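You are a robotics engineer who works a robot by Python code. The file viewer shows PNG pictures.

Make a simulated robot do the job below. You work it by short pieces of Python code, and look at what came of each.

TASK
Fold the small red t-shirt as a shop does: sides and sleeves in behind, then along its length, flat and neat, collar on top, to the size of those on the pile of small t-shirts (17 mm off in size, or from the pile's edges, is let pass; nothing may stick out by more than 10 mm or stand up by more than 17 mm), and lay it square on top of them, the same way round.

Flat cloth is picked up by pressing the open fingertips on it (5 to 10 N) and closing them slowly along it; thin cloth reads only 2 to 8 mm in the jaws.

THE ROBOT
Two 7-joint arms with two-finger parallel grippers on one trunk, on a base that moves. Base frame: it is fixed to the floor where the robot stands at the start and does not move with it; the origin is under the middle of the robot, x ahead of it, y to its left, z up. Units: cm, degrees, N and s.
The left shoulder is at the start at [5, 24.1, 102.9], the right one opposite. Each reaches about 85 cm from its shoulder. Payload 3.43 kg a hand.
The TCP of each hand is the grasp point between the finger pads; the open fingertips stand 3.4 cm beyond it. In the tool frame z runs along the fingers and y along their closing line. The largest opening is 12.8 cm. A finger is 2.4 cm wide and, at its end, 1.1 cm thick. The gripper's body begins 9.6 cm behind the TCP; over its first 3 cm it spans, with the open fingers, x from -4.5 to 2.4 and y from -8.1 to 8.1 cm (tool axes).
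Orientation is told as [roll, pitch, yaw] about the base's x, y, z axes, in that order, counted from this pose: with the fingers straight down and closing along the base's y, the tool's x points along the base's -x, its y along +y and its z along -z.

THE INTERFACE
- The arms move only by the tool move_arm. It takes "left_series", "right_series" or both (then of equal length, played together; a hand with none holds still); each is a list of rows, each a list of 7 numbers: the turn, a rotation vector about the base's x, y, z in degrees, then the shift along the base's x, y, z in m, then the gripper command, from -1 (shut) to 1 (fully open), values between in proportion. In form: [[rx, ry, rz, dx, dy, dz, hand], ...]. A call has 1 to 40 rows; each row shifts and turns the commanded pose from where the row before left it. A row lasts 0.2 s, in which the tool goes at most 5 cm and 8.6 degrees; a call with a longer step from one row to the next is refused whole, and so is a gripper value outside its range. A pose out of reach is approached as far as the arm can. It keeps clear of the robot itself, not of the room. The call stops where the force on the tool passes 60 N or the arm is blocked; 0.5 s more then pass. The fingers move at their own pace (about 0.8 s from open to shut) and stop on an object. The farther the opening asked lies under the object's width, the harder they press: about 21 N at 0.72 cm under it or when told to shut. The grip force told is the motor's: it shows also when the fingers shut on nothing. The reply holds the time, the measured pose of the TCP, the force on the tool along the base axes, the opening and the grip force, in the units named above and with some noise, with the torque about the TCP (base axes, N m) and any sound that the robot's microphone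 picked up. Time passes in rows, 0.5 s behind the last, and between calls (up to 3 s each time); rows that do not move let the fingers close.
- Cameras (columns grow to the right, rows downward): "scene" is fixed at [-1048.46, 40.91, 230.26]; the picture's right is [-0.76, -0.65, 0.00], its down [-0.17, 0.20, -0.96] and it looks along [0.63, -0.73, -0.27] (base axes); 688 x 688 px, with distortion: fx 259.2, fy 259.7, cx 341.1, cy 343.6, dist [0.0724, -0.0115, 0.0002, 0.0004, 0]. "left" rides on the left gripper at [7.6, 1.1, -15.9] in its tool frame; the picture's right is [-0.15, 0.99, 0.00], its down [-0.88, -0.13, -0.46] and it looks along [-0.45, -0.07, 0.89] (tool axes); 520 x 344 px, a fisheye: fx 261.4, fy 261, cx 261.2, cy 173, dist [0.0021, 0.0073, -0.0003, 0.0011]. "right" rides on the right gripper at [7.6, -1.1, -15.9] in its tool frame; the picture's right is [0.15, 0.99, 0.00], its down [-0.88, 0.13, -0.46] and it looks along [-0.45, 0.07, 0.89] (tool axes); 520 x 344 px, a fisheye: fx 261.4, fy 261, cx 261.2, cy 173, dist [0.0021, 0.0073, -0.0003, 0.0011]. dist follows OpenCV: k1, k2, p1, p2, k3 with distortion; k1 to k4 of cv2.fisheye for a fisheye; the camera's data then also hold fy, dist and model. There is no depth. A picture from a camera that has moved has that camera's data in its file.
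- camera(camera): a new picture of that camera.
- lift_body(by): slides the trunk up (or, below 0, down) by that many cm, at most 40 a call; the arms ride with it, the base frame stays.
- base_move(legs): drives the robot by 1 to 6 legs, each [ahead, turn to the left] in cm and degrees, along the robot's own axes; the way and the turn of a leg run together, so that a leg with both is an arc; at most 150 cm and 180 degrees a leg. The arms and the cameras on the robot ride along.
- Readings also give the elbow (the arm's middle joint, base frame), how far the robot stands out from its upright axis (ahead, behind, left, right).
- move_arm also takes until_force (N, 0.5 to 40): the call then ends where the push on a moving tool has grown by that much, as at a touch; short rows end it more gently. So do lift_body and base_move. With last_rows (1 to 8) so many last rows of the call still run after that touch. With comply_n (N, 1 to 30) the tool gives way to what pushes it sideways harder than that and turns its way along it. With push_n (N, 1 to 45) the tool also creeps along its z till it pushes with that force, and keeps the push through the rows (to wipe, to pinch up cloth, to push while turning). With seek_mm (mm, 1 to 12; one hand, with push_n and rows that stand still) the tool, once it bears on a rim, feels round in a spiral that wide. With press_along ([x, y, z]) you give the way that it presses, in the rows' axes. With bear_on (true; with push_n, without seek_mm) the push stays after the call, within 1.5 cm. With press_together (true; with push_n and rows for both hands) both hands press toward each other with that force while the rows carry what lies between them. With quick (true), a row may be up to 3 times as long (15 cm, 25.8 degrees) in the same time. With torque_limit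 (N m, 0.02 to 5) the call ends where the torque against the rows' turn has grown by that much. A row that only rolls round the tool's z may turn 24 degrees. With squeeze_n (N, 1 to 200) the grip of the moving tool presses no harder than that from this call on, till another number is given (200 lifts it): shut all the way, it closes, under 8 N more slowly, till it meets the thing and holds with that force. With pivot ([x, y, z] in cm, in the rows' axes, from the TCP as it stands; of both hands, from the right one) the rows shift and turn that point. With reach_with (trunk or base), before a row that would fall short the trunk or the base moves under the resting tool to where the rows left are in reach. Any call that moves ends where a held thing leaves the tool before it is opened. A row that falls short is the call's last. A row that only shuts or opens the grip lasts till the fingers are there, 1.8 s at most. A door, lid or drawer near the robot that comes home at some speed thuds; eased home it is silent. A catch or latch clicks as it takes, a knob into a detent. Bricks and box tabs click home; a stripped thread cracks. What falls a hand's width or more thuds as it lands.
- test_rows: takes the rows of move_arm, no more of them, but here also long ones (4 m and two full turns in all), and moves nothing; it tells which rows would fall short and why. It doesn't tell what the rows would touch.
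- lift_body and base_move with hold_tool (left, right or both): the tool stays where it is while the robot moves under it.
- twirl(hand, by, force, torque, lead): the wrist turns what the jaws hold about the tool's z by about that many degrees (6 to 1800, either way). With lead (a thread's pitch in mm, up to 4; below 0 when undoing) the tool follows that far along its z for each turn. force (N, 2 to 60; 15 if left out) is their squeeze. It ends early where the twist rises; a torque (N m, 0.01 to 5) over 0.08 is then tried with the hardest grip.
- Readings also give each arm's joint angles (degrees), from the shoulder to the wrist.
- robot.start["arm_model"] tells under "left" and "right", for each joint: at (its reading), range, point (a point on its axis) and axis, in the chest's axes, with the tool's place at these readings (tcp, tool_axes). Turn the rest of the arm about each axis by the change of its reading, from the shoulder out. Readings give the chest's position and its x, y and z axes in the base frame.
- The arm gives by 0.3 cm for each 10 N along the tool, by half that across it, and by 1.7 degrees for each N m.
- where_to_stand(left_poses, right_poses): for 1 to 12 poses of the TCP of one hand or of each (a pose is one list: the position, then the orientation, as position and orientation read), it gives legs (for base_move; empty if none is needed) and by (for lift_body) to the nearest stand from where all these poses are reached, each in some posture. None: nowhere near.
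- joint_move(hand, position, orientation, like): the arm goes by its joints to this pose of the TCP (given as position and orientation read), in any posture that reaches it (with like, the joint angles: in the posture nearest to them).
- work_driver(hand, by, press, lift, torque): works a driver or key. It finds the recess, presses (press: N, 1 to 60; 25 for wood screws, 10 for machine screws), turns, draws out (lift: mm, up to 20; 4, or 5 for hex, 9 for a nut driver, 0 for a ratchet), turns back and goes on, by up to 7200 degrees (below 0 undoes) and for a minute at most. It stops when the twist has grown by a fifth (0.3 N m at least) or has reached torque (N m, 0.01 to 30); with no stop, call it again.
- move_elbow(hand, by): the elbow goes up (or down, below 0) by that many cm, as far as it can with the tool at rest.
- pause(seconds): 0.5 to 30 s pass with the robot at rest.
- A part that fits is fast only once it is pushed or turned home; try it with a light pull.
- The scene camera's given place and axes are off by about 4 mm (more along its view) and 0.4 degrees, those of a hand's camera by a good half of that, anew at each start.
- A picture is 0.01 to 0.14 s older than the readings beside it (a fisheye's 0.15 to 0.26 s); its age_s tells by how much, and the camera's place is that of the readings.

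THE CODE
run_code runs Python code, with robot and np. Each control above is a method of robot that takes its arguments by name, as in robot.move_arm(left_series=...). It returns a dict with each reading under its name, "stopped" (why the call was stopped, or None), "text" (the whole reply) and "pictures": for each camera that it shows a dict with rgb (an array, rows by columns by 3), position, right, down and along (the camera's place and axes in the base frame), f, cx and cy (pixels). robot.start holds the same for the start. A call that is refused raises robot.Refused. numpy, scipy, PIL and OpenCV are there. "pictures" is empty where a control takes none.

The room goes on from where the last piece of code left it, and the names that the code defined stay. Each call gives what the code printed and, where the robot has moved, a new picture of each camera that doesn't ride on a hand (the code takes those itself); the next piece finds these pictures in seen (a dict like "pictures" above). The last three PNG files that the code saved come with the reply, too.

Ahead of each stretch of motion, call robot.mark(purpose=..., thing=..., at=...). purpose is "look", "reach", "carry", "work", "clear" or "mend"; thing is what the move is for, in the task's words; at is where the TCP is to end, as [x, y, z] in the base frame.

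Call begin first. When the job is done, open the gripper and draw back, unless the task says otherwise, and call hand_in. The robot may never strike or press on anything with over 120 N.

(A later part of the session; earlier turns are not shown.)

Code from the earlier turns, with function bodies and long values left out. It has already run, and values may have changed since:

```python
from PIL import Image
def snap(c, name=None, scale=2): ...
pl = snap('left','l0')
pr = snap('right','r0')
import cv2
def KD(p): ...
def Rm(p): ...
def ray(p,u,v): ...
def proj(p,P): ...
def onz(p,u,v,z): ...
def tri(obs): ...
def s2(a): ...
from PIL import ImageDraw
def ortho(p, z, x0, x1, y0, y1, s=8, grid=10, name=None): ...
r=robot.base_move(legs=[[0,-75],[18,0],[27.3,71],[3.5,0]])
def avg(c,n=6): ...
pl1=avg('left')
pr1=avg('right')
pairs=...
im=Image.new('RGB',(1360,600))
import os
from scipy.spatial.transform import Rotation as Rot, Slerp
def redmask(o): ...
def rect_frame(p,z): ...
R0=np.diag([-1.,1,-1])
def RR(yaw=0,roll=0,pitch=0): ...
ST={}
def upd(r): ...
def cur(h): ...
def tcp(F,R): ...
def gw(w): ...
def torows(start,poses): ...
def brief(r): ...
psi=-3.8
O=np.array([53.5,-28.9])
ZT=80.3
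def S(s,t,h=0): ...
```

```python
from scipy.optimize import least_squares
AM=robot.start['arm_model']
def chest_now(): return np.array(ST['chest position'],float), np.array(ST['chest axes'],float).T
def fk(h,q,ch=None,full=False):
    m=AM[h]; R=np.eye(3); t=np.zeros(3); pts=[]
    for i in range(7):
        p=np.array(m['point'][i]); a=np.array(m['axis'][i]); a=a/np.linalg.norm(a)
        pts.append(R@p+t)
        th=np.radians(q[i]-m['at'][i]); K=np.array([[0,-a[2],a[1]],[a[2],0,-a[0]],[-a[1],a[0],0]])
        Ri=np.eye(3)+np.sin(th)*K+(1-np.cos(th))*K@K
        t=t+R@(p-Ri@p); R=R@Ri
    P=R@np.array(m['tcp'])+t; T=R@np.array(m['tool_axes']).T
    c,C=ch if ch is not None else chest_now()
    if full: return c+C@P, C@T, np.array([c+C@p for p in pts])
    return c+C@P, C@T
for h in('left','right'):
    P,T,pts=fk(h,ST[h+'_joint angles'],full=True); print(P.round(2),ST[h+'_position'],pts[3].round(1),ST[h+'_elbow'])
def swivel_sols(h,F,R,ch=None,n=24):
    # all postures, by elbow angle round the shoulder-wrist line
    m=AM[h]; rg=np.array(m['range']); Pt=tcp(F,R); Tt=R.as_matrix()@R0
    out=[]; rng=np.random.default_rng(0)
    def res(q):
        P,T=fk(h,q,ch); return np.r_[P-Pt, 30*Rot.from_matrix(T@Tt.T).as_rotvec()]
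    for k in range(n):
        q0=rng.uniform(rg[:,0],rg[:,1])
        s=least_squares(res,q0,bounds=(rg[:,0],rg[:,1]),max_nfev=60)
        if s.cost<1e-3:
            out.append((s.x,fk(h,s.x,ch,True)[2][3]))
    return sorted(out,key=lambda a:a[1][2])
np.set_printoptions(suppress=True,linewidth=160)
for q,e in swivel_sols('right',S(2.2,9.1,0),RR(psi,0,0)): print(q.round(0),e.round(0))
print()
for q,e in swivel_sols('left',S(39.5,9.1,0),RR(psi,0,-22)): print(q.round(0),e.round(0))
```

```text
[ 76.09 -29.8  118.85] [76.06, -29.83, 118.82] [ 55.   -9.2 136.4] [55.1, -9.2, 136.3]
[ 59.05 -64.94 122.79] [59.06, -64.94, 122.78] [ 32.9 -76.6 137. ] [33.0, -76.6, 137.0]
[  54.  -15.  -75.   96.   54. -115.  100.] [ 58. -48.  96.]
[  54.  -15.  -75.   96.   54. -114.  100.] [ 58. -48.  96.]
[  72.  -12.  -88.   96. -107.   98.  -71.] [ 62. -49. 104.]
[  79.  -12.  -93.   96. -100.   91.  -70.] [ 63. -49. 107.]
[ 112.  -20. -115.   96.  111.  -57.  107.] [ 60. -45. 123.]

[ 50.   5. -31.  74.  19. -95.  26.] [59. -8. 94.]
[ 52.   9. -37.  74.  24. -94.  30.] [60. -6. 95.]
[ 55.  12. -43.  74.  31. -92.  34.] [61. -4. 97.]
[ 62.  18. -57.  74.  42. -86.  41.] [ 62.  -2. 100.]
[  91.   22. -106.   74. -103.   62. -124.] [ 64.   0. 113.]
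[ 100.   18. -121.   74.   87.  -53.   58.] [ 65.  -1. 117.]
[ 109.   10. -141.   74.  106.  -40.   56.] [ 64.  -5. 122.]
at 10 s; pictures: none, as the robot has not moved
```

```python
O=np.array([53.45,-29.0]); psi=-3.8
def ik(h,F,R,q0,ch=None,wc=0.0,margin=2):
    m=AM[h]; rg=np.array(m['range']); Pt=tcp(F,R); Tt=R.as_matrix()@R0; q0=np.clip(np.array(q0,float),rg[:,0]+margin+.01,rg[:,1]-margin-.01)
    def res(q):
        P,T=fk(h,q,ch); return np.r_[P-Pt, 30*Rot.from_matrix(T@Tt.T).as_rotvec(), 0.002*(q-q0)]
    s=least_squares(res,q0,bounds=(rg[:,0]+margin,rg[:,1]-margin),max_nfev=80)
    return s.x, np.linalg.norm(s.fun[:6])
for pn in (-10,0,10):
    q=[79,-12,-93,96,-100,91,-70]
    print('pitch',pn)
    for t,h,ro in [(9.1,4,0),(9.1,0,0),(6.6,0,0),(-8,16,0),(-7,15,-20),(1,5.5,-20),(6.6,1,-10),(8,1,-10),(11,1,0)]:
        q,e=ik('right',S(2.2,t,h),RR(psi,ro,pn),q); print((t,h,ro),q.round(0),round(e,2),fk('right',q,None,True)[2][3].round(0))
for pn in (0,):
    print(robot.test_rows(right_series=torows(cur('right'),[(S(2.2,9.1,4),RR(psi,0,pn),5)]))['text'])
    print(robot.test_rows(right_series=torows(cur('right'),[(np.array([62,-60,92.]),RR(psi,0,pn),5),(np.array([60,-40,88.]),RR(psi,0,pn),5),(S(2.2,9.1,4),RR(psi,0,pn),5)]))['text'])
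seq=[(9.1,4,0),(9.1,0,0),(6.6,0,0),(-8,16,0),(-7,15,-20),(1,5.5,-20),(6.6,1,-20),(8,1,-20),(11,1,0)]
print(robot.test_rows(left_series=torows(cur('left'),[(S(39.5,t,h),RR(psi,ro,-22),5) for t,h,ro in seq]))['text'])
```

```text
pitch -10
(9.1, 4, 0) [  85.  -15.  -91.  102. -103.   96.  -61.] 0.0 [ 63. -48. 110.]
(9.1, 0, 0) [  82.  -15.  -96.  101. -107.   92.  -61.] 0.0 [ 63. -48. 109.]
(6.6, 0, 0) [  82.  -11.  -97.  107. -107.   92.  -59.] 0.0 [ 63. -50. 109.]
(-8, 16, 0) [ 96.  14. -71. 133. -80. 106. -58.] 0.0 [ 64. -63. 117.]
(-7, 15, -20) [102.  -3. -83. 116. -75. 113. -59.] 0.0 [ 64. -54. 119.]
(1, 5.5, -20) [ 94. -17. -96. 100. -87. 105. -62.] 0.0 [ 63. -46. 115.]
(6.6, 1, -10) [ 89. -20. -99.  96. -96.  94. -62.] 0.0 [ 62. -45. 112.]
(8, 1, -10) [  81.  -21.  -95.   93. -103.  102.  -65.] 0.0 [ 62. -45. 108.]
(11, 1, 0) [  79.  -18.  -93.   97. -109.   96.  -63.] 0.0 [ 62. -46. 108.]
pitch 0
(9.1, 4, 0) [ 83. -12. -88.  97. -97.  94. -69.] 0.0 [ 63. -49. 109.]
(9.1, 0, 0) [  79.  -12.  -93.   96. -100.   91.  -69.] 0.0 [ 63. -49. 107.]
(6.6, 0, 0) [  79.   -7.  -93.  102. -101.   91.  -68.] 0.0 [ 63. -52. 107.]
(-8, 16, 0) [ 93.  17. -71. 126. -75. 104. -66.] 0.0 [ 63. -65. 115.]
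(-7, 15, -20) [ 98.  -0. -82. 110. -71. 113. -64.] 0.0 [ 64. -56. 118.]
(1, 5.5, -20) [ 91. -14. -94.  94. -82. 105. -68.] 0.0 [ 63. -48. 113.]
(6.6, 1, -10) [ 86. -16. -96.  91. -91.  94. -70.] 0.0 [ 63. -47. 111.]
(8, 1, -10) [ 86. -19. -96.  87. -90.  94. -71.] 0.0 [ 62. -46. 111.]
(11, 1, 0) [ 85. -15. -95.  92. -95.  87. -70.] 0.0 [ 63. -47. 110.]
pitch 10
(9.1, 4, 0) [ 80. -10. -85.  90. -90.  95. -77.] 0.0 [ 63. -50. 108.]
(9.1, 0, 0) [ 76. -10. -89.  89. -94.  91. -78.] 0.0 [ 63. -50. 106.]
(6.6, 0, 0) [ 76.  -5. -89.  95. -94.  91. -77.] 0.0 [ 63. -53. 106.]
(-8, 16, 0) [ 90.  19. -70. 119. -70. 105. -73.] 0.0 [ 63. -66. 113.]
(-7, 15, -20) [ 96.   2. -82. 104. -66. 113. -69.] 0.0 [ 64. -57. 116.]
(1, 5.5, -20) [ 88. -12. -92.  88. -77. 105. -74.] 0.0 [ 64. -49. 112.]
(6.6, 1, -10) [ 83. -14. -94.  84. -85.  95. -78.] 0.0 [ 63. -48. 109.]
(8, 1, -10) [ 83. -17. -94.  81. -85.  95. -79.] 0.0 [ 63. -47. 109.]
(11, 1, 0) [ 82. -14. -92.  85. -88.  87. -79.] 0.0 [ 63. -48. 109.]
right hand would fall short: row 1 (row 1: joint 2 at its end (1 is at the shoulder); short by 28.9 cm and 1.0 degrees; another posture of the arm reaches the last pose; with reach_with the robot looks for a place from which the rows are in reach)
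right hand would fall short: row 2, 3 (row 2: joint 1, 2 at its end (1 is at the shoulder); short by 4.0 cm and 0.0 degrees; another posture of the arm reaches the last pose; with reach_with the robot looks for a place from which the rows are in reach)
every row is in reach
at 10 s; pictures: scene
```

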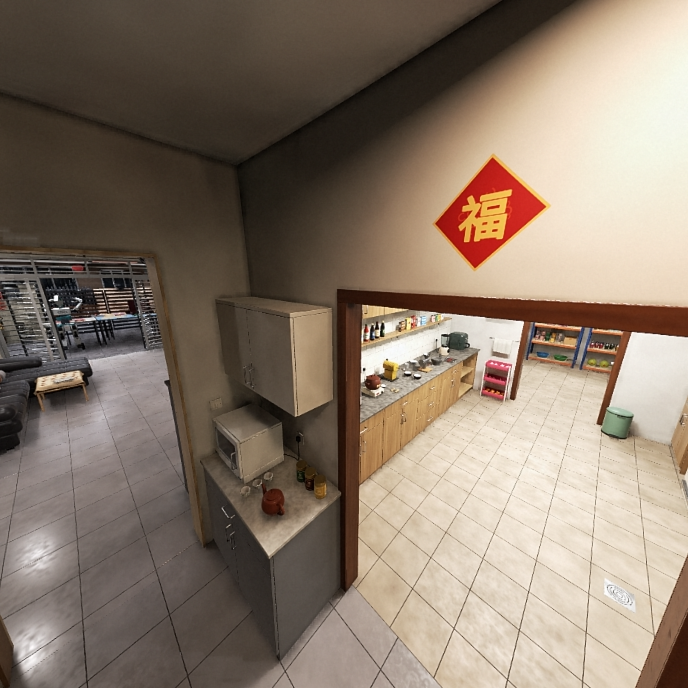

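```python
from scipy.interpolate import PchipInterpolator
def smooth(start,way,n=None,w0=None,vmax=4.0,amax=7.0,ease=True):
    # way: list of (F,R,w); a flowing path through them
    pts=[(start[0],start[1],way[0][2] if w0 is None else w0)]+list(way)
    d=[0]
    for a,b in zip(pts[:-1],pts[1:]):
        d.append(d[-1]+max(np.linalg.norm(tcp(b[0],b[1])-tcp(a[0],a[1]))/vmax,np.degrees((b[1]*a[1].inv()).magnitude())/amax,0.05))
    d=np.array(d)
    if n is None: n=int(np.ceil(d[-1]*(1.35 if ease else 1)))+1
    u=np.arange(1,n+1)/n
    if ease: u=0.4*u+0.6*(3*u**2-2*u**3)
    u=np.clip(u*d[-1],0,d[-1])
    Fi=PchipInterpolator(d,np.array([p[0] for p in pts]))(u); Ri=Slerp(d,Rot.concatenate([p[1] for p in pts]))(u); Wi=np.interp(u,d,[p[2] for p in pts])
    return [(Fi[i],Ri[i],Wi[i]) for i in range(n)]
def go(L=None,R=None,test=False,**kw):
    a={}
    if L is not None: a['left_series']=torows(cur('left'),L)
    if R is not None: a['right_series']=torows(cur('right'),R)
    if test: 
        t=robot.test_rows(**a)['text']; print(t); return t
    r=upd(robot.move_arm(**a,**kw)); brief(r); return r
RF=RR(psi,0,-22); RN=RR(psi,0,0)
L=smooth(cur('left'),[(S(39.5,9.1,6),RF,5)],w0=12.8)
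robot.mark(purpose="reach", thing="small red t-shirt", at=list(map(float,tcp(S(39.5,9.1,6),RF))))
go(L=L)
Pn=tcp(S(2.2,9.1,9),RN)
robot.mark(purpose="reach", thing="small red t-shirt", at=list(map(float,Pn)))
try:
    r=upd(robot.joint_move(hand='right',position=list(map(float,Pn)),orientation=[0,0,psi],like=[88,-11,-85,97,-92,97,-69])); brief(r)
except robot.Refused as e: print('refused',e)
pl2=avg('left',4); pr2=avg('right',4)
def show(p,name,scale=2): Image.fromarray(p['rgb']).resize((520*scale,344*scale),Image.LANCZOS).save(name+'.png')
show(pl2,'l'); show(pr2,'r')
```

```text
stopped None t 13.5
left tip [ 93.48 -22.57  86.24] ori [-0.1, -22.0, -3.7] F [1.0, -1.6, -0.8] w 5.02 grip 0.1 j [109.5, 17.1, -125.9, 76.2, -82.0, 53.1, -125.1] el [63.6, -1.9, 121.9]
right tip [ 59.13 -64.94 119.36] ori [0.0, -0.1, -1.5] F [-0.5, -0.9, 0.8] w 12.8 grip 0.0 j [4.2, 139.0, 28.1, 98.6, -34.2, 104.8, -152.2] el [33.0, -76.6, 137.1]
refused it found no way there; nothing moved
at 13 s; pictures: scene, l.png, r.png
```

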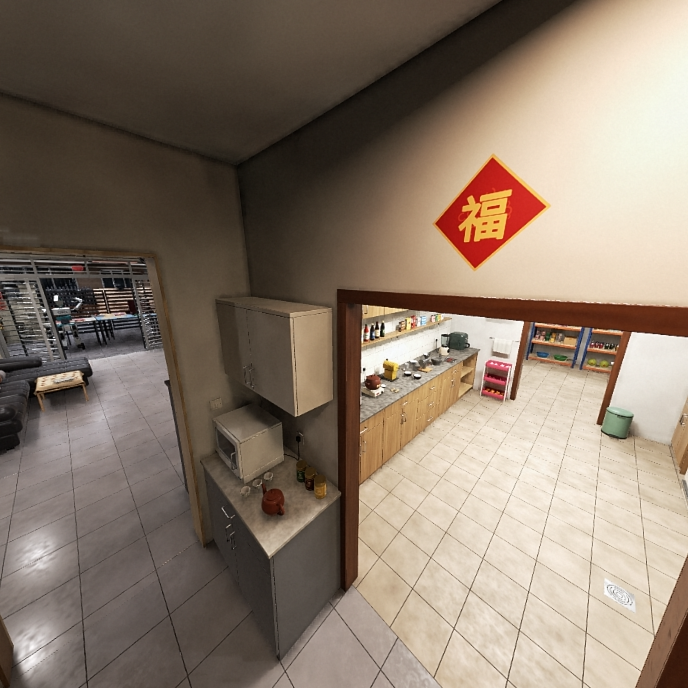

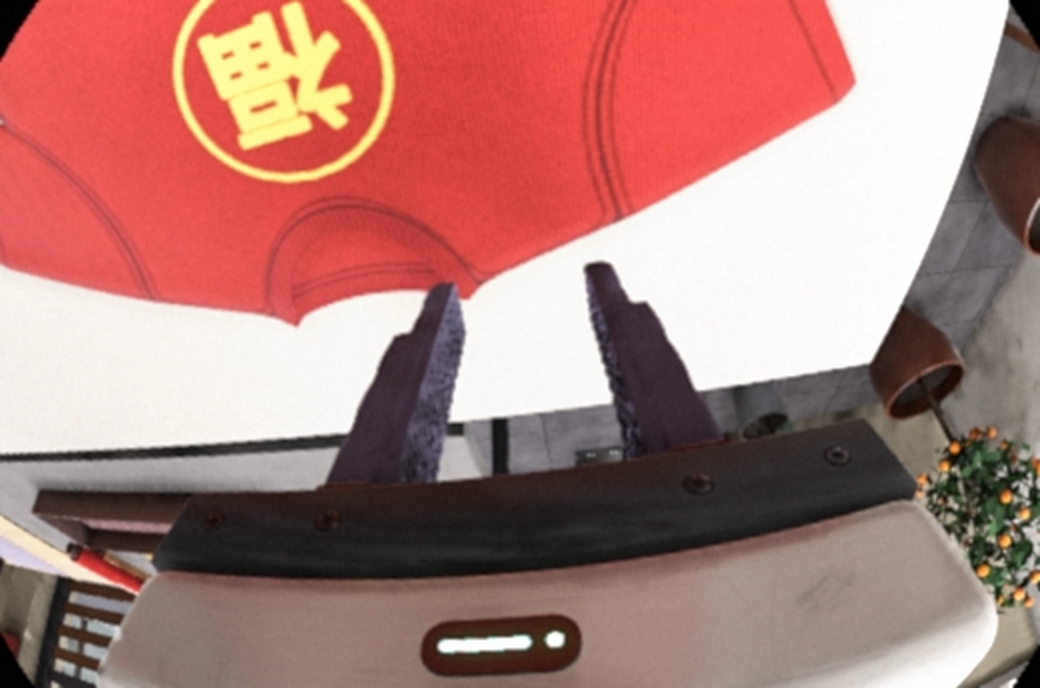

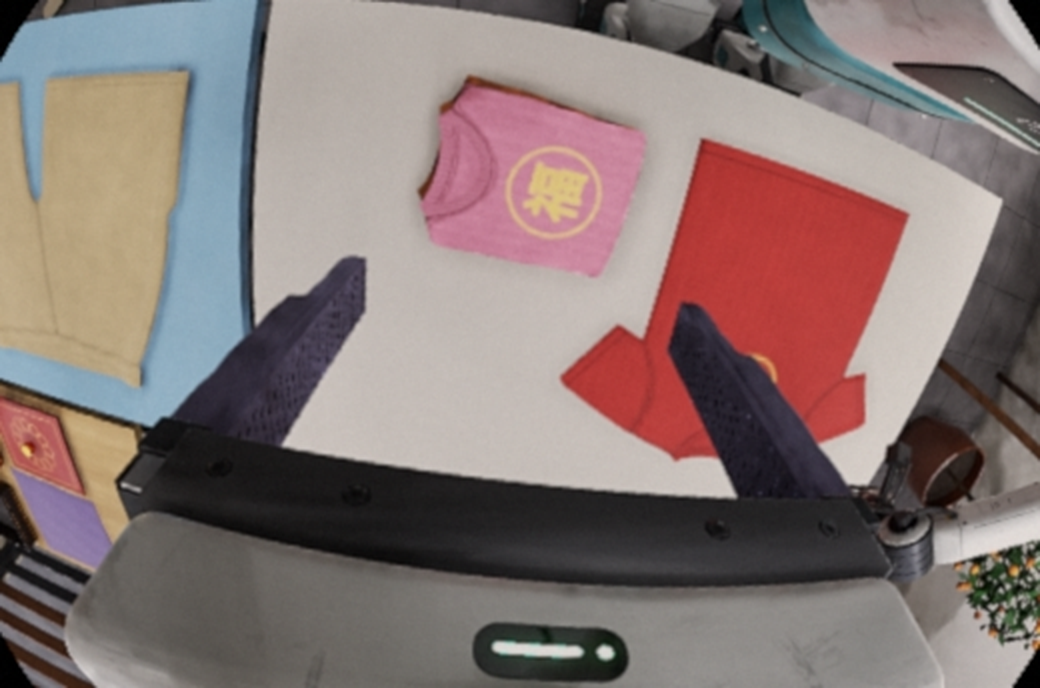

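```python
def emblem(p,z,cx,cy,s=20):
    o=ortho(p,z,cx-9,cx+9,cy-9,cy+9,s=s).astype(float)
    m=((o[...,1]>165)&(o[...,2]<190)&(o[...,0]>200)).astype(np.uint8)
    ii,jj=np.nonzero(m); x=cx+9-(ii+.5)/s; y=cy+9-(jj+.5)/s
    c=np.array([cx,cy],float)
    for _ in range(4):
        rr=np.hypot(x-c[0],y-c[1]); k=(rr>4.4)&(rr<5.9)
        A=np.c_[2*x[k],2*y[k],np.ones(k.sum())]; u=np.linalg.lstsq(A,x[k]**2+y[k]**2,rcond=None)[0]; c=u[:2]
    return c.round(2), round(np.sqrt(u[2]+c@c),3)
for z in (79.8,80.3,80.8): print(z,emblem(pl1,z,83.6,-31),emblem(pl2,z,83.6,-31))
q0=np.array(ST['right_joint angles']); P0=np.array(ST['right_position'])
def jpath(q0,q1,h='right'):
    Ps=np.array([fk(h,q0+(q1-q0)*u)[0] for u in np.linspace(0,1,21)]); a,b=Ps[0],Ps[-1]
    d=b-a; tt=np.clip((Ps-a)@d/max(d@d,1e-6),0,1); dev=np.linalg.norm(Ps-a-np.outer(tt,d),axis=1)
    return round(dev.max(),1), round(min(a[2],b[2])-Ps[:,2].min(),1)
for F in ([56.2,-20,89.3],[58,-35,97],[60,-45,104],[60,-55,110],[59,-65,119.3]):
    print(F)
    for q,e in swivel_sols('right',np.array(F,float),RN,n=30):
        if q[5]>0: print('  ',q.round(0),e.round(0),jpath(q0,q))
```

```text
79.8 (array([ 83.62, -31.02]), np.float64(4.899)) (array([ 83.95, -31.12]), np.float64(4.984))
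80.3 (array([ 83.48, -31.  ]), np.float64(4.854)) (array([ 83.84, -30.87]), np.float64(4.868))
80.8 (array([ 83.34, -30.97]), np.float64(4.809)) (array([ 83.73, -30.63]), np.float64(4.752))
[56.2, -20, 89.3]
   [  71.  -17.  -71.   97. -107.  115.  -71.] [ 62. -47. 104.] (np.float64(25.2), np.float64(3.0))
   [  71.  -17.  -71.   97. -107.  115.  -71.] [ 62. -47. 104.] (np.float64(25.2), np.float64(3.0))
[58, -35, 97]
   [ 90.  12. -68. 118. -79. 110. -70.] [ 64. -63. 114.] (np.float64(16.0), np.float64(0.0))
   [105.  16. -81. 118. -71.  95. -74.] [ 62. -65. 121.] (np.float64(13.8), np.float64(0.0))
   [125.  16. -99. 118. -59.  77. -82.] [ 58. -64. 130.] (np.float64(11.1), np.float64(0.0))
[60, -45, 104]
   [100.  32. -63. 119. -65. 113. -83.] [ 60. -72. 118.] (np.float64(12.7), np.float64(0.0))
   [128.  37. -93. 119. -54.  92. -95.] [ 54. -74. 129.] (np.float64(10.6), np.float64(0.0))
   [ 135.   36. -101.  119.  -51.   87.  -99.] [ 52. -74. 131.] (np.float64(10.1), np.float64(0.0))
   [ -34.  147.   67.  119.  -45.   80. -105.] [ 49. -73. 135.] (np.float64(2.9), np.float64(0.0))
[60, -55, 110]
   [ 119.   51.  -75.  116.  -54.  114. -103.] [ 51. -80. 124.] (np.float64(11.5), np.float64(1.4))
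   [ 122.   52.  -77.  116.  -53.  113. -104.] [ 50. -80. 124.] (np.float64(11.5), np.float64(1.3))
   [ -40.  128.   81.  116.  -49.  104. -111.] [ 47. -80. 128.] (np.float64(0.7), np.float64(0.0))
   [ -15.  136.   50.  116.  -39.   91. -125.] [ 40. -78. 135.] (np.float64(0.9), np.float64(0.0))
[59, -65, 119.3]
   [ 170.   53. -127.   99.  -43.  115. -137.] [ 38. -81. 132.] (np.float64(13.1), np.float64(7.7))
at 13 s; pictures: none, as the robot has not moved
```

```python
ZT=80.2
Pn=tcp(S(2.2,9.1,4),RN)
robot.mark(purpose="reach", thing="small red t-shirt", at=list(map(float,Pn)))
r=upd(robot.joint_move(hand='right',position=[58,-35,100.4],orientation=[0,0,psi],like=[105,16,-81,118,-71,95,-74])); brief(r)
pr2=avg('right',3)
Rw=smooth(cur('right'),[(S(2.2,9.1,4),RN,5)],w0=12.8)
t=go(R=Rw,test=True)
if 'every row' in t:
    go(R=Rw)
pr3=avg('right',4)
show(pr2,'r2'); show(pr3,'r3')
```

```text
Traceback (most recent call last):
  File "code12", line 5, in <module>
    r=upd(robot.joint_move(hand='right',position=[58,-35,100.4],orientation=[0,0,psi],like=[105,16,-81,118,-71,95,-74])); brief(r)
          ~~~~~~~~~~~~~~~~^^^^^^^^^^^^^^^^^^^^^^^^^^^^^^^^^^^^^^^^^^^^^^^^^^^^^^^^^^^^^^^^^^^^^^^^^^^^^^^^^^^^^^^^^^^^^
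Refused: it found no way there; nothing moved
at 13 s; pictures: scene
```

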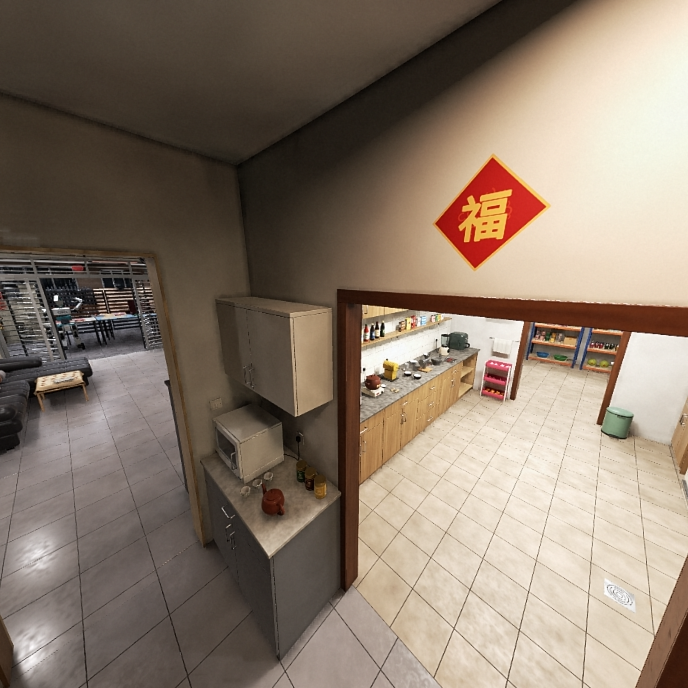

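```python
def showpath(q0,q1,h='right'):
    for u in np.linspace(0,1,7):
        P,T,pts=fk(h,q0+(np.array(q1)-q0)*u,None,True); print('   ',P.round(0),'z',T[:,2].round(2),'el',pts[3].round(0),'wr',pts[5].round(0))
showpath(q0,[105,16,-81,118,-71,95,-74])
for F in ([62,-45,96],[65,-50,98],[66,-55,100],[62,-55,96]):
    print(F)
    for q,e in swivel_sols('right',np.array(F,float),RN,n=20):
        if q[5]>0: print('  ',q.round(0),e.round(0),jpath(q0,q))
```

```text
[ 59. -65. 123.] z [ 0. -0. -1.] el [ 33. -77. 137.] wr [ 59. -65. 146.]
    [ 58. -72. 118.] z [ 0.1   0.27 -0.96] el [ 29. -84. 128.] wr [ 56. -78. 141.]
    [ 60. -71. 111.] z [ 0.09  0.5  -0.86] el [ 32. -88. 117.] wr [ 58. -83. 131.]
    [ 64. -63. 106.] z [-0.03  0.62 -0.78] el [ 40. -87. 110.] wr [ 64. -78. 125.]
    [ 65. -51. 105.] z [-0.17  0.57 -0.81] el [ 50. -83. 109.] wr [ 69. -64. 124.]
    [ 62. -40. 104.] z [-0.19  0.33 -0.92] el [ 59. -75. 113.] wr [ 66. -48. 126.]
    [ 58. -35. 101.] z [ 0.   -0.01 -1.  ] el [ 63. -64. 121.] wr [ 58. -35. 124.]
[62, -45, 96]
   [ 82.  31. -60. 123. -82. 115. -85.] [ 60. -72. 110.] (np.float64(16.0), np.float64(0.1))
   [ 84.  32. -62. 123. -81. 113. -86.] [ 60. -72. 111.] (np.float64(15.8), np.float64(0.0))
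   [ 98.  36. -78. 123. -75. 100. -88.] [ 59. -74. 117.] (np.float64(14.5), np.float64(0.0))
[65, -50, 98]
   [ 88.  41. -63. 119. -79. 113. -98.] [ 58. -77. 113.] (np.float64(15.4), np.float64(0.2))
   [ 107.   45.  -86.  119.  -71.   98. -102.] [ 55. -78. 120.] (np.float64(14.2), np.float64(0.0))
   [ 130.   42. -112.  119.  -62.   82. -109.] [ 52. -77. 128.] (np.float64(12.7), np.float64(0.0))
[66, -55, 100]
   [  91.   49.  -63.  117.  -76.  114. -107.] [ 55. -80. 114.] (np.float64(14.9), np.float64(0.4))
   [  96.   50.  -69.  117.  -75.  111. -108.] [ 54. -80. 116.] (np.float64(14.7), np.float64(0.2))
[62, -55, 96]
   [  81.   53.  -58.  128.  -78.  113. -101.] [ 53. -81. 111.] (np.float64(14.1), np.float64(0.0))
   [  96.   56.  -75.  128.  -75.  103. -104.] [ 51. -82. 115.] (np.float64(13.7), np.float64(0.0))
   [ -25.  139.   36.  128.  -53.   66. -122.] [ 45. -77. 134.] (np.float64(3.2), np.float64(0.0))
   [ -20.  144.   30.  128.  -48.   61. -126.] [ 44. -74. 137.] (np.float64(3.2), np.float64(0.0))
at 13 s; pictures: none, as the robot has not moved
```

```python
cands=[([62,-38,96],[100,20,-78,116,-76,97,-78]),([62,-45,96],[98,36,-78,123,-75,100,-88]),([65,-50,98],[107,45,-86,119,-71,98,-102]),([66,-55,100],[100,50,-72,117,-75,108,-108]),([62,-55,96],[96,56,-75,128,-75,103,-104]),([64,-62,100],[95,62,-70,117,-72,110,-118]),([62,-70,100],[90,75,-68,115,-70,110,-130])]
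for F,like in cands:
    try:
        r=upd(robot.joint_move(hand='right',position=[F[0],F[1],F[2]+3.4],orientation=[0,0,psi],like=like)); brief(r); print('went to',F); break
    except robot.Refused as e: print(F,'refused',e)
pr2=avg('right',3); show(pr2,'r2')
```

```text
[62, -38, 96] refused it found no way there; nothing moved
stopped None t 17.6
left tip [ 93.53 -22.51  86.26] ori [0.0, -22.0, -3.7] F [2.0, -1.9, 1.3] w 5.02 grip 0.2 j [109.6, 17.1, -126.0, 76.1, -81.9, 53.2, -125.3] el [63.6, -1.9, 121.9]
right tip [ 62.06 -45.    95.98] ori [-0.2, 0.0, -3.8] F [-0.5, -0.7, 0.3] w 12.8 grip 0.0 j [98.3, 36.0, -78.0, 123.1, -75.0, 100.5, -88.5] el [58.9, -74.2, 117.1]
went to [62, -45, 96]
at 18 s; pictures: scene, r2.png
```

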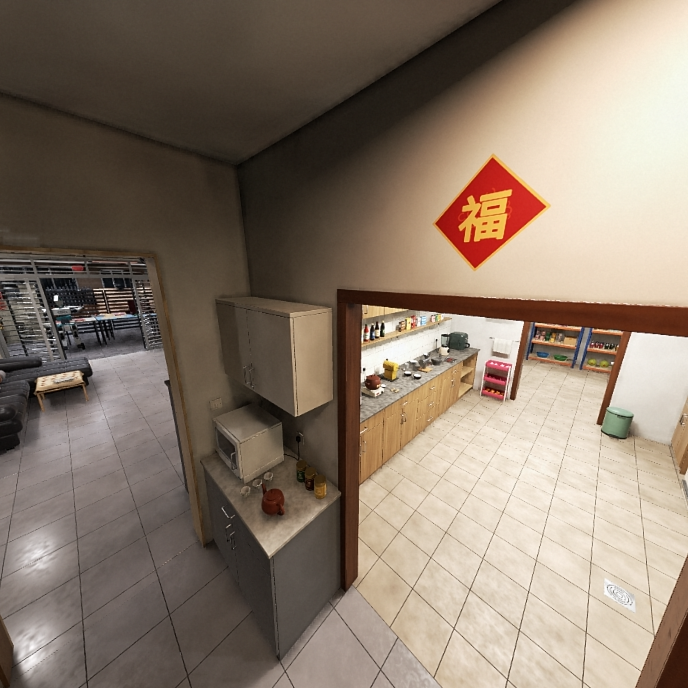

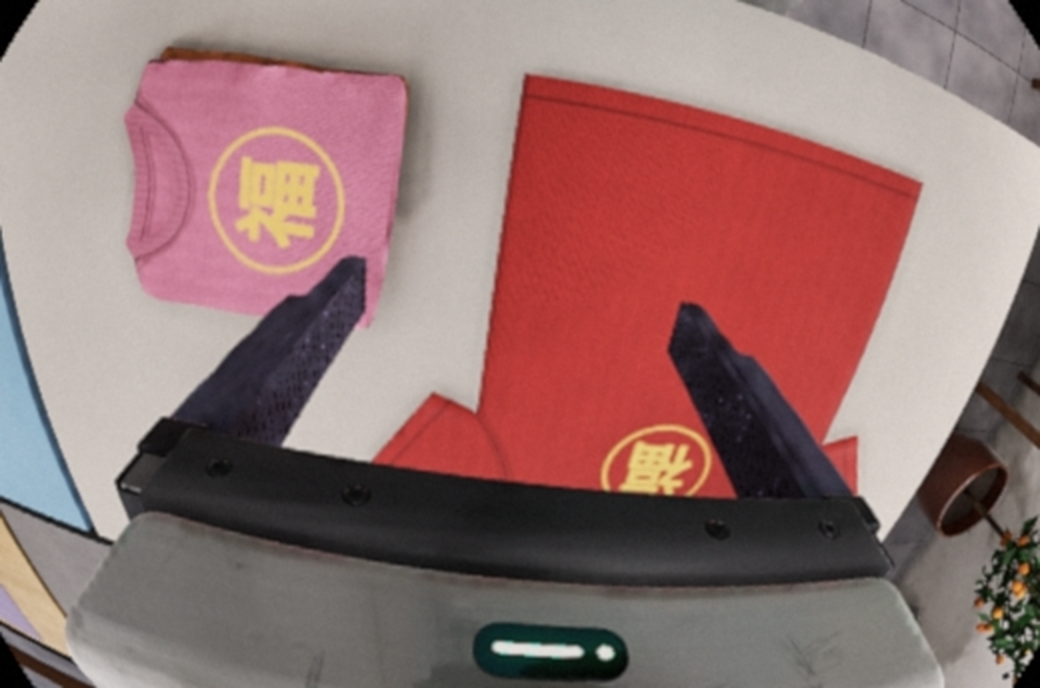

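```python
ortho(pr2,83.3,45,75,-82,-48,s=20,grid=5,name='a')
def orthoS(p,h,s0,s1,t0,t1,sc=15,name=None,grid=5):
    ss=s1-(np.arange(int((s1-s0)*sc))+.5)/sc; ts=t1-(np.arange(int((t1-t0)*sc))+.5)/sc
    A,B=np.meshgrid(ss,ts,indexing='ij'); c,n=np.cos(np.radians(psi)),np.sin(np.radians(psi))
    P=np.stack([O[0]+c*A-n*B,O[1]+n*A+c*B,np.full_like(A,ZT+h)],-1)
    uv=proj(p,P).astype(np.float32); o=cv2.remap(p['rgb'],uv[...,0],uv[...,1],cv2.INTER_CUBIC)
    im=Image.fromarray(o); d=ImageDraw.Draw(im,'RGBA')
    if grid:
        for x in np.arange(np.ceil(s0/grid)*grid,s1,grid):
            d.line([(0,(s1-x)*sc),(im.width,(s1-x)*sc)],fill=(0,255,255,90)); d.text((2,(s1-x)*sc),f'{x:g}',fill=(0,0,255,255))
        for y in np.arange(np.ceil(t0/grid)*grid,t1,grid):
            d.line([((t1-y)*sc,0),((t1-y)*sc,im.height)],fill=(0,255,255,90)); d.text(((t1-y)*sc+2,2),f'{y:g}',fill=(0,0,255,255))
    if name: im.save(name+'.png')
    return im
def side(ims,name):
    W=sum(i.width for i in ims); H=max(i.height for i in ims); o=Image.new('RGB',(W,H)); x=0
    for i in ims: o.paste(i,(x,0)); x+=i.width
    o.save(name+'.png')
orthoS(pr2,0,-5,35,-28,28,sc=18,name='b'); orthoS(pl2,0,22,50,-28,28,sc=18,name='c')
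seq=[(9.1,4,0,0),(9.1,0,0,0),(6.6,0,0,0),(-8,16,0,0),(-7,15,-20,-15),(1,5.5,-20,-15),(6.6,1,-20,-10),(8,1,-20,-10),(11,1,-10,0),(12,6,0,0)]
go(L=[(S(39.5,t,h),RR(psi,a,-22),5) for t,h,a,b in seq],R=[(S(2.2,t,h),RR(psi,b,0),5) for t,h,a,b in seq],test=True);
```

```text
right hand would fall short: row 8 (row 8: the arm would meet the robot's body; short by 0.7 cm and 0.0 degrees; another posture of the arm reaches the last pose; with reach_with the robot looks for a place from which the rows are in reach)
at 18 s; pictures: scene, a.png, b.png, c.png
```

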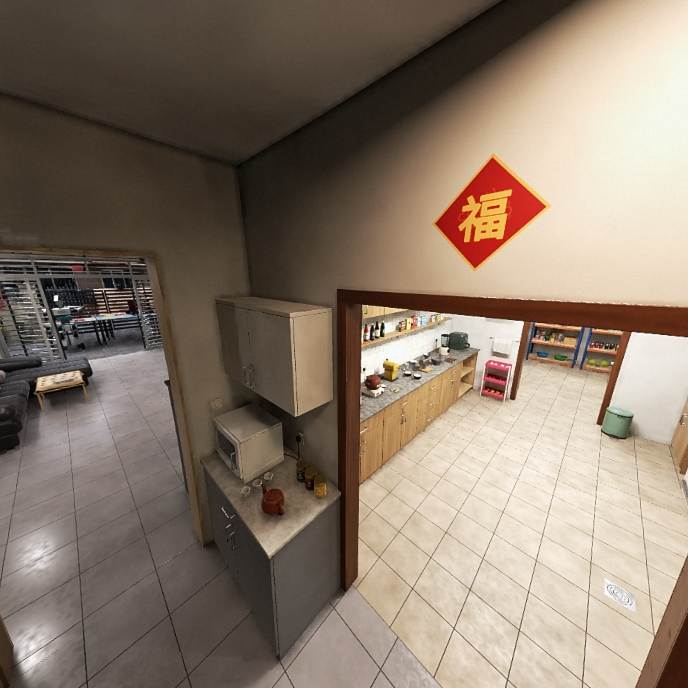

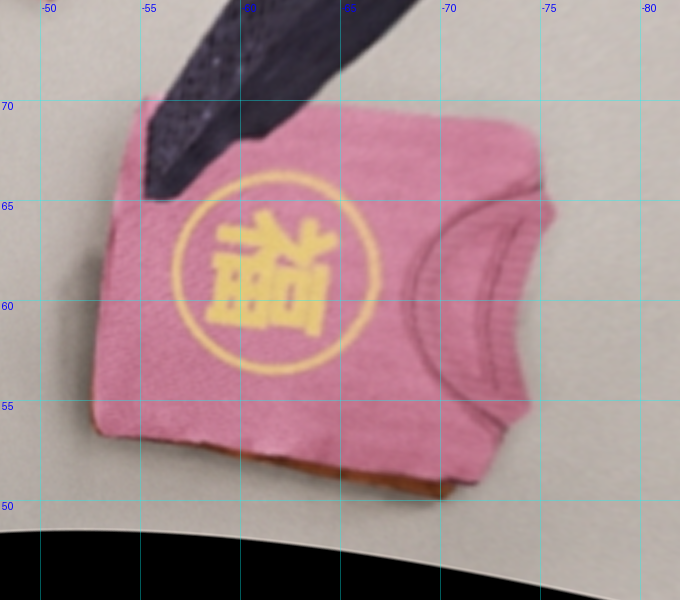

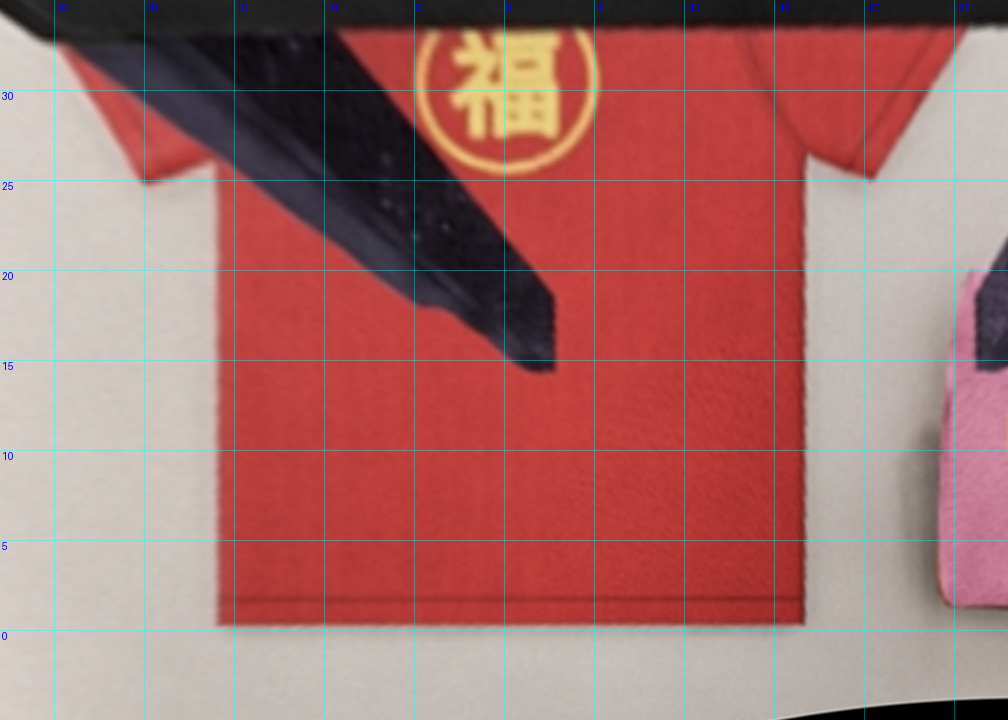

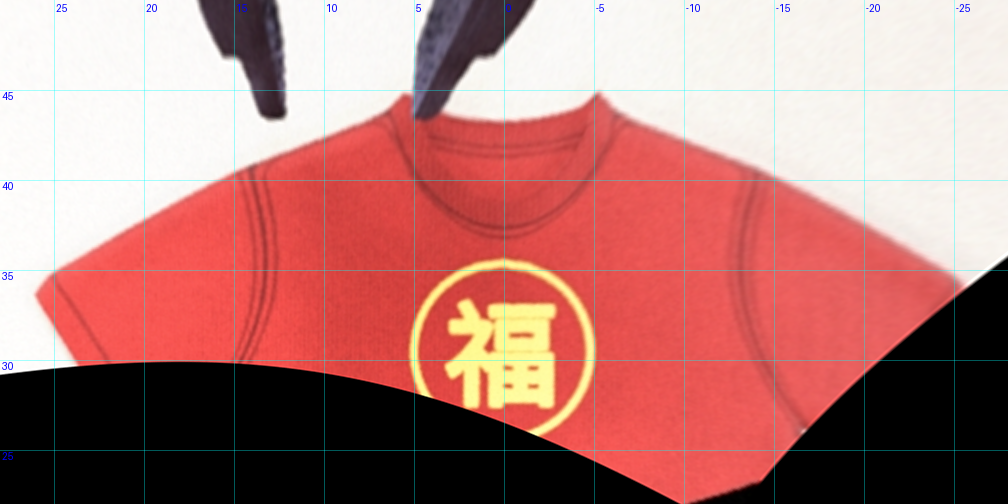

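```python
def both(wl,wr,w0=(None,None),n=None,**kw):
    if n is None: n=max(len(smooth(cur('left'),wl,w0=w0[0],**kw)),len(smooth(cur('right'),wr,w0=w0[1],**kw)))
    return smooth(cur('left'),wl,n=n,w0=w0[0],**kw),smooth(cur('right'),wr,n=n,w0=w0[1],**kw)
sF,sN,tL=40.2,2.2,8.9
robot.mark(purpose="reach", thing="small red t-shirt", at=list(map(float,tcp(S(sN,tL,0),RN))))
L,Rw=both([(S(sF,tL,1.5),RF,5)],[(S(sN+1,tL-3,5),RN,5),(S(sN,tL,1.0),RN,5)],w0=(5,12.8))
t=go(L,Rw,test=True)
if 'every row' in t:
    go(L,Rw)
    z=[[0,0,0,0,0,0,gw(5)]]*8
    r=upd(robot.move_arm(left_series=z,right_series=z,push_n=7,press_along=[0,0,-1])); brief(r); print(r['text'])
pl3=avg('left',2); pr3=avg('right',2); show(pl3,'l'); show(pr3,'r')
```

```text
every row is in reach
stopped None t 20.6
left tip [ 94.16 -22.82  81.76] ori [-0.1, -22.0, -3.7] F [2.8, -2.8, -0.9] w 5.02 grip 0.1 j [102.6, 16.2, -124.2, 72.6, -87.3, 51.5, -124.0] el [64.6, -2.4, 118.5]
right tip [ 56.14 -20.27  81.18] ori [0.3, 0.0, -3.9] F [0.3, -0.6, -0.1] w 4.89 grip 0.1 j [86.3, -11.8, -96.1, 97.4, -94.3, 84.9, -68.0] el [63.5, -49.4, 110.8]
stopped None t 22.4
left tip [ 94.19 -22.85  80.62] ori [0.0, -22.3, -3.7] F [-0.7, -1.7, 5.9] w 5.02 grip 0.1 j [101.3, 15.8, -124.7, 72.0, -88.4, 50.3, -123.4] el [64.8, -2.6, 117.8]
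right tip [ 56.14 -20.26  80.26] ori [0.3, -0.1, -3.9] F [1.0, -1.4, 8.3] w 4.89 grip 0.2 j [85.5, -11.9, -97.2, 97.0, -95.3, 84.1, -68.1] el [63.5, -49.4, 110.4]
clock: 22.4
left_position: [92.9, -22.77, 83.77]
left_orientation: [0.0, -22.3, -3.7]
left_wrist_force: [-0.7, -1.7, 5.9]
left_mean force: [0.58, -2.36, 3.17]
left_ft_torque: [0.3, 0.06, 0.3]
left_width: 5.02
left_finger_force: 0.1
left_joint angles: [101.3, 15.8, -124.7, 72.0, -88.4, 50.3, -123.4]
left_elbow: [64.8, -2.6, 117.8]
right_position: [56.13, -20.28, 83.66]
right_orientation: [0.3, -0.1, -3.9]
right_wrist_force: [1.0, -1.4, 8.3]
right_mean force: [0.79, -0.76, 3.44]
right_ft_torque: [-0.18, 0.16, 0.08]
right_width: 4.89
right_finger_force: 0.2
right_joint angles: [85.5, -11.9, -97.2, 97.0, -95.3, 84.1, -68.1]
right_elbow: [63.5, -49.4, 110.4]
left joints allow a turn about the tool's z of: [40.0, -300.0]
right joints allow a turn about the tool's z of: [240.0, -100.0]
trunk travel left (down, up): [-30.1, 10.0]
robot x, y, heading: [29.28, -32.75, -1.5]
stands out: [66.0, 28.0, 38.0, 30.0]
chest position: [28.98, -32.75, 112.98]
chest axes: [[0.9997, -0.0251, 0.0011], [0.0251, 0.9997, 0.0003], [-0.0011, -0.0003, 1.0]]
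at 22 s; pictures: scene, l.png, r.png
```

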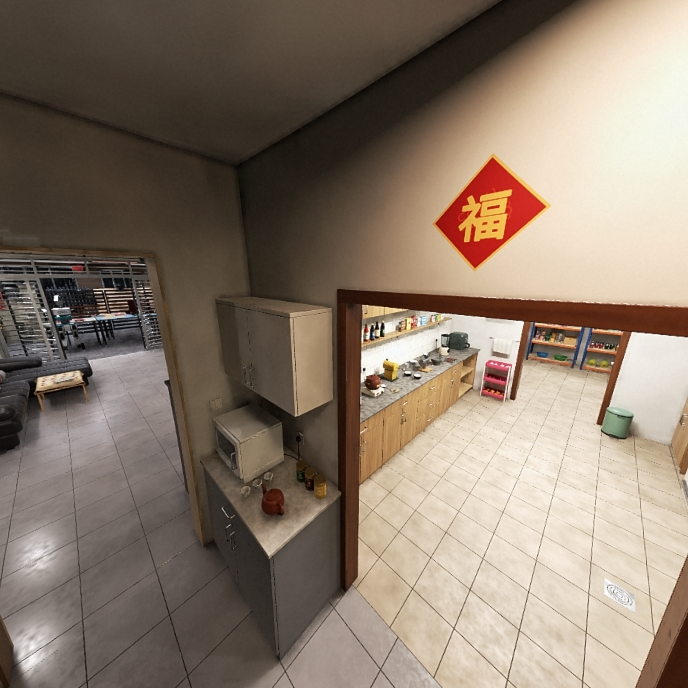

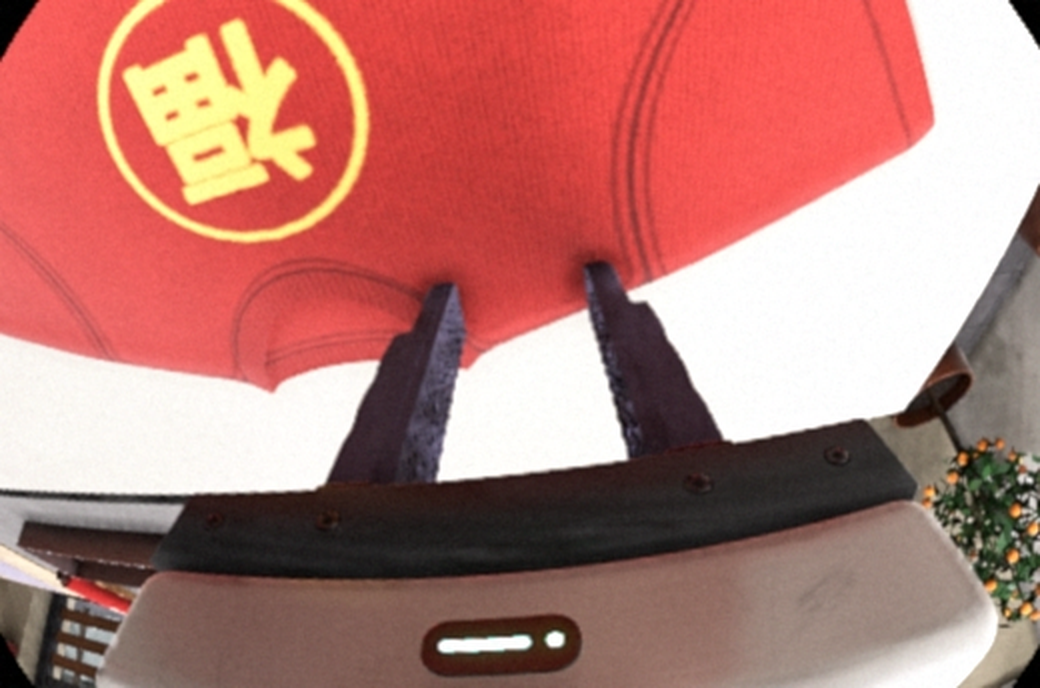

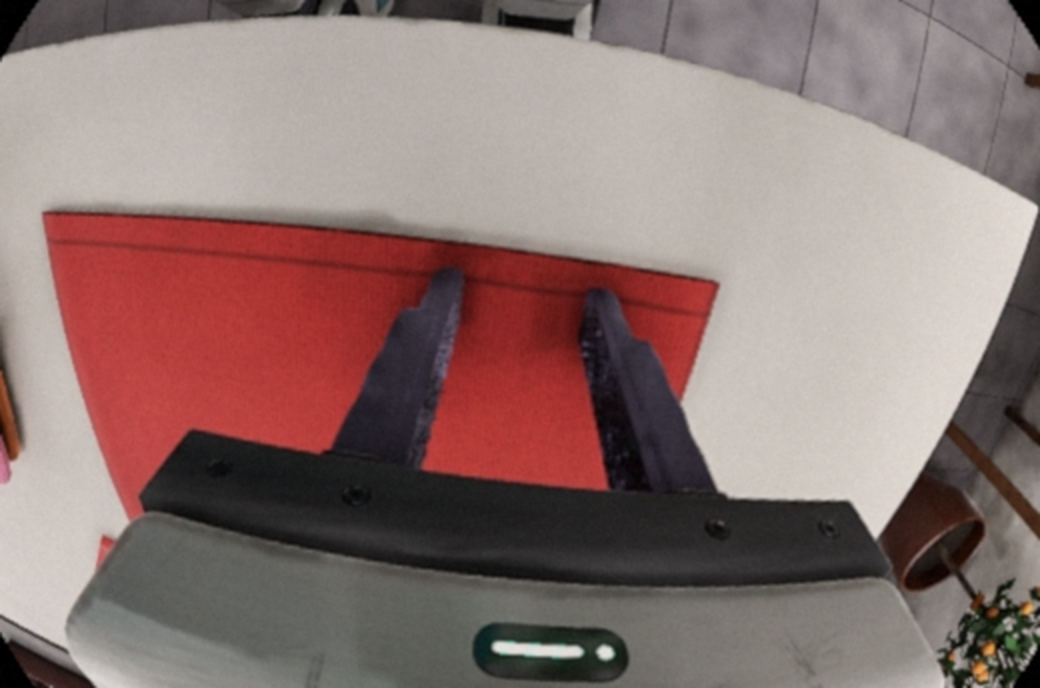

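```python
et=S(0,1)-S(0,0); es=S(1,0)-S(0,0)
def pinch_rows(w0,dirv,step=0.45,keep=1.0):
    rows=[]; w=w0
    while w-step>1.3:
        w-=step; rows.append([0,0,0,*map(float,dirv*keep*step/2/100),gw(w)])
    rest=keep*(w-0.4)/2
    rows+= [[0,0,0,*map(float,dirv*rest/2/100),-1]]*2+[[0,0,0,0,0,0,-1]]*2
    return rows
robot.mark(purpose="work", thing="small red t-shirt", at=list(map(float,tcp(S(sN,tL-2.3,0),RN))))
rows=pinch_rows(5,-et)
r=upd(robot.move_arm(left_series=rows,right_series=rows,push_n=7,press_along=[0,0,-1])); brief(r)
pl4=avg('left',2); pr4=avg('right',2); show(pl4,'l'); show(pr4,'r')
```

```text
stopped None t 25.0
left tip [ 94.1  -24.99  80.62] ori [0.1, -22.4, -3.6] F [0.3, 2.6, 7.3] w 0.62 grip 4.7 j [100.7, 12.7, -124.1, 70.2, -88.6, 51.3, -121.6] el [65.1, -4.3, 117.6]
right tip [ 56.06 -22.35  80.27] ori [0.3, -0.2, -3.7] F [1.3, 2.8, 6.7] w 0.46 grip 5.2 j [85.9, -8.2, -97.5, 101.8, -95.6, 83.8, -67.2] el [63.9, -51.3, 110.5]
at 25 s; pictures: scene, l.png, r.png
```

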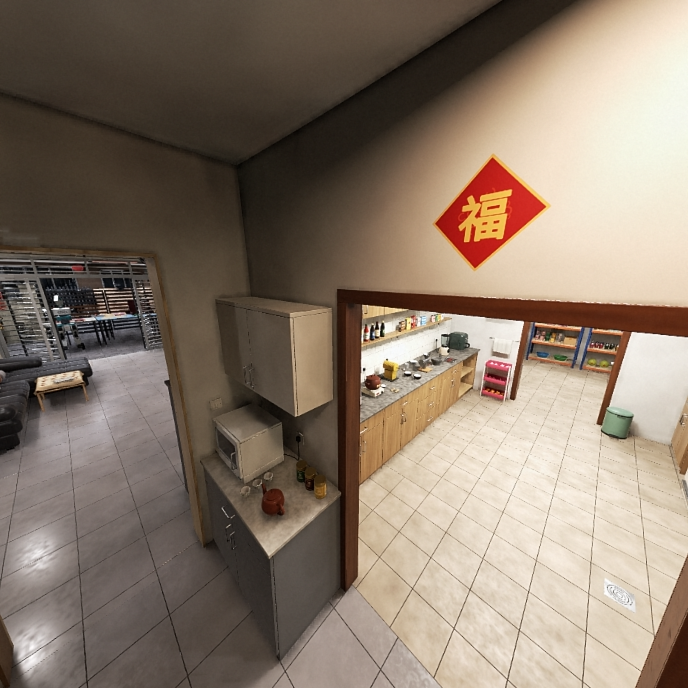

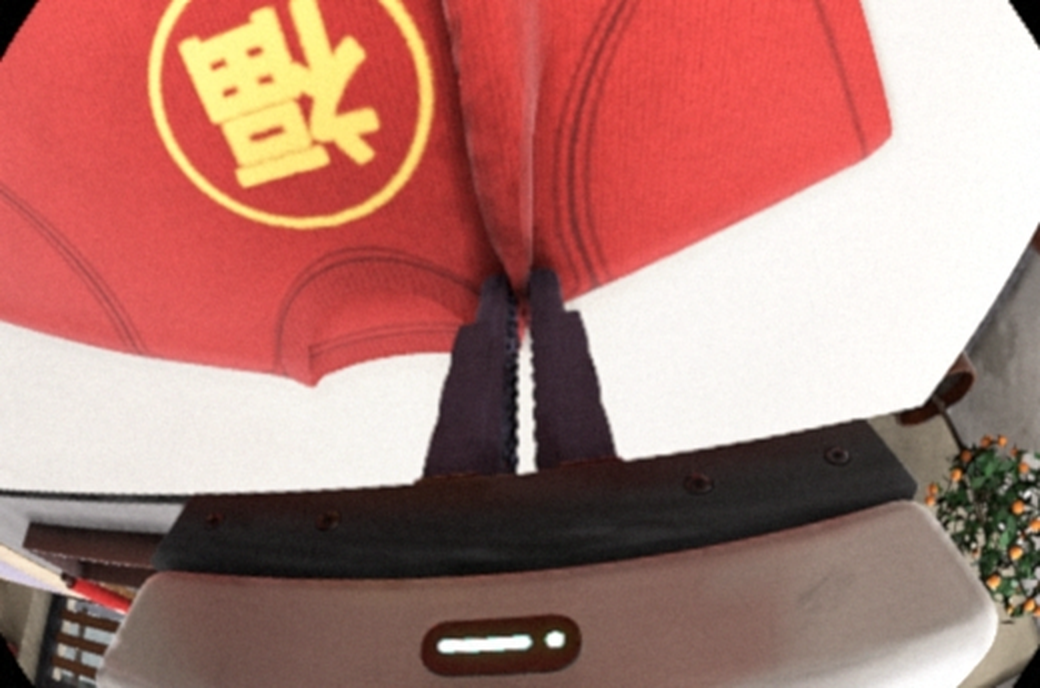

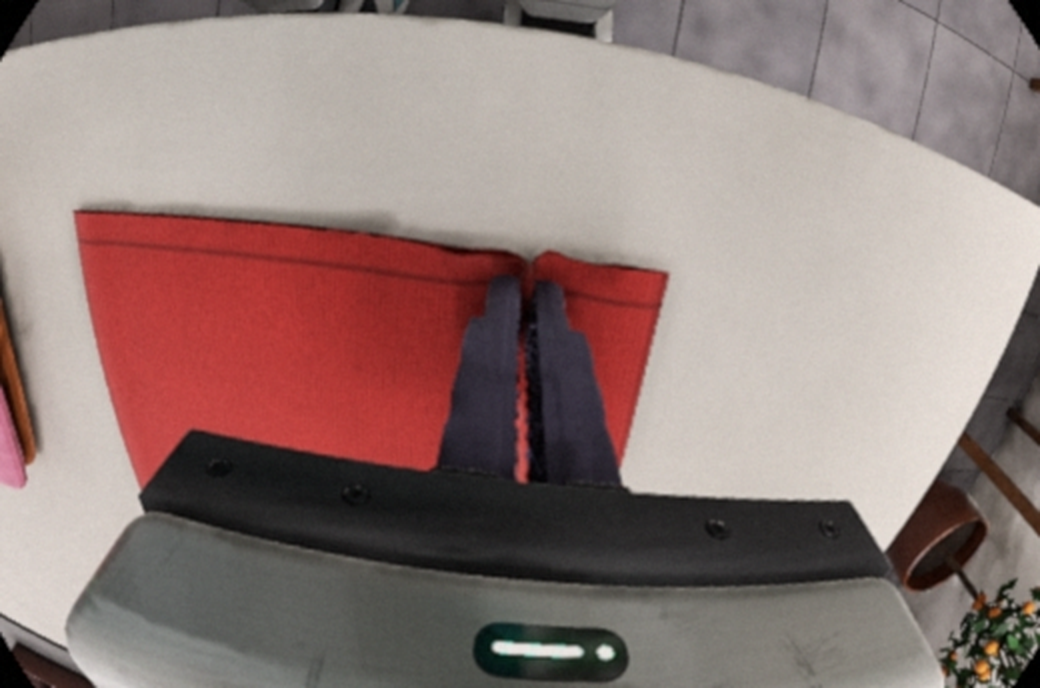

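```python
def far(t,h,ro,w=0,ds=0,sg=1): return (S(sF+ds,t,h+0.4),RR(psi,ro,-22),w)
def near(t,h,ro,w=0,ds=0): return (S(sN-ds,t,h),RR(psi,ro,0),w)
robot.mark(purpose="work", thing="small red t-shirt", at=list(map(float,tcp(*near(-6.5,16.5,-10)[:2]))))
L,Rw=both([far(6,1.5,0,ds=.1),far(0.5,9,-5,ds=.3),far(-6.5,16.5,-10,ds=.3)],[near(6,1.5,0,ds=.1),near(0.5,9,-5,ds=.2),near(-6.5,16.5,-10,ds=.2)],vmax=2.2)
t=go(L,Rw,test=True)
if 'every row' in t: go(L,Rw)
pl5=avg('left',2); pr5=avg('right',2); show(pl5,'l'); show(pr5,'r')
```

```text
every row is in reach
stopped None t 28.5
left tip [ 93.33 -38.22  96.64] ori [-10.6, -21.3, 0.0] F [-0.3, -1.9, -1.4] w 0.46 grip 21.0 j [109.3, 1.8, -108.9, 57.4, -75.0, 64.7, -126.3] el [64.2, -10.4, 122.6]
right tip [ 55.05 -35.82  96.33] ori [-10.1, 0.2, -3.8] F [0.5, 0.3, -1.6] w 0.46 grip 4.9 j [108.4, 8.5, -84.7, 116.9, -66.3, 98.1, -68.4] el [62.7, -60.3, 122.9]
at 29 s; pictures: scene, l.png, r.png
```

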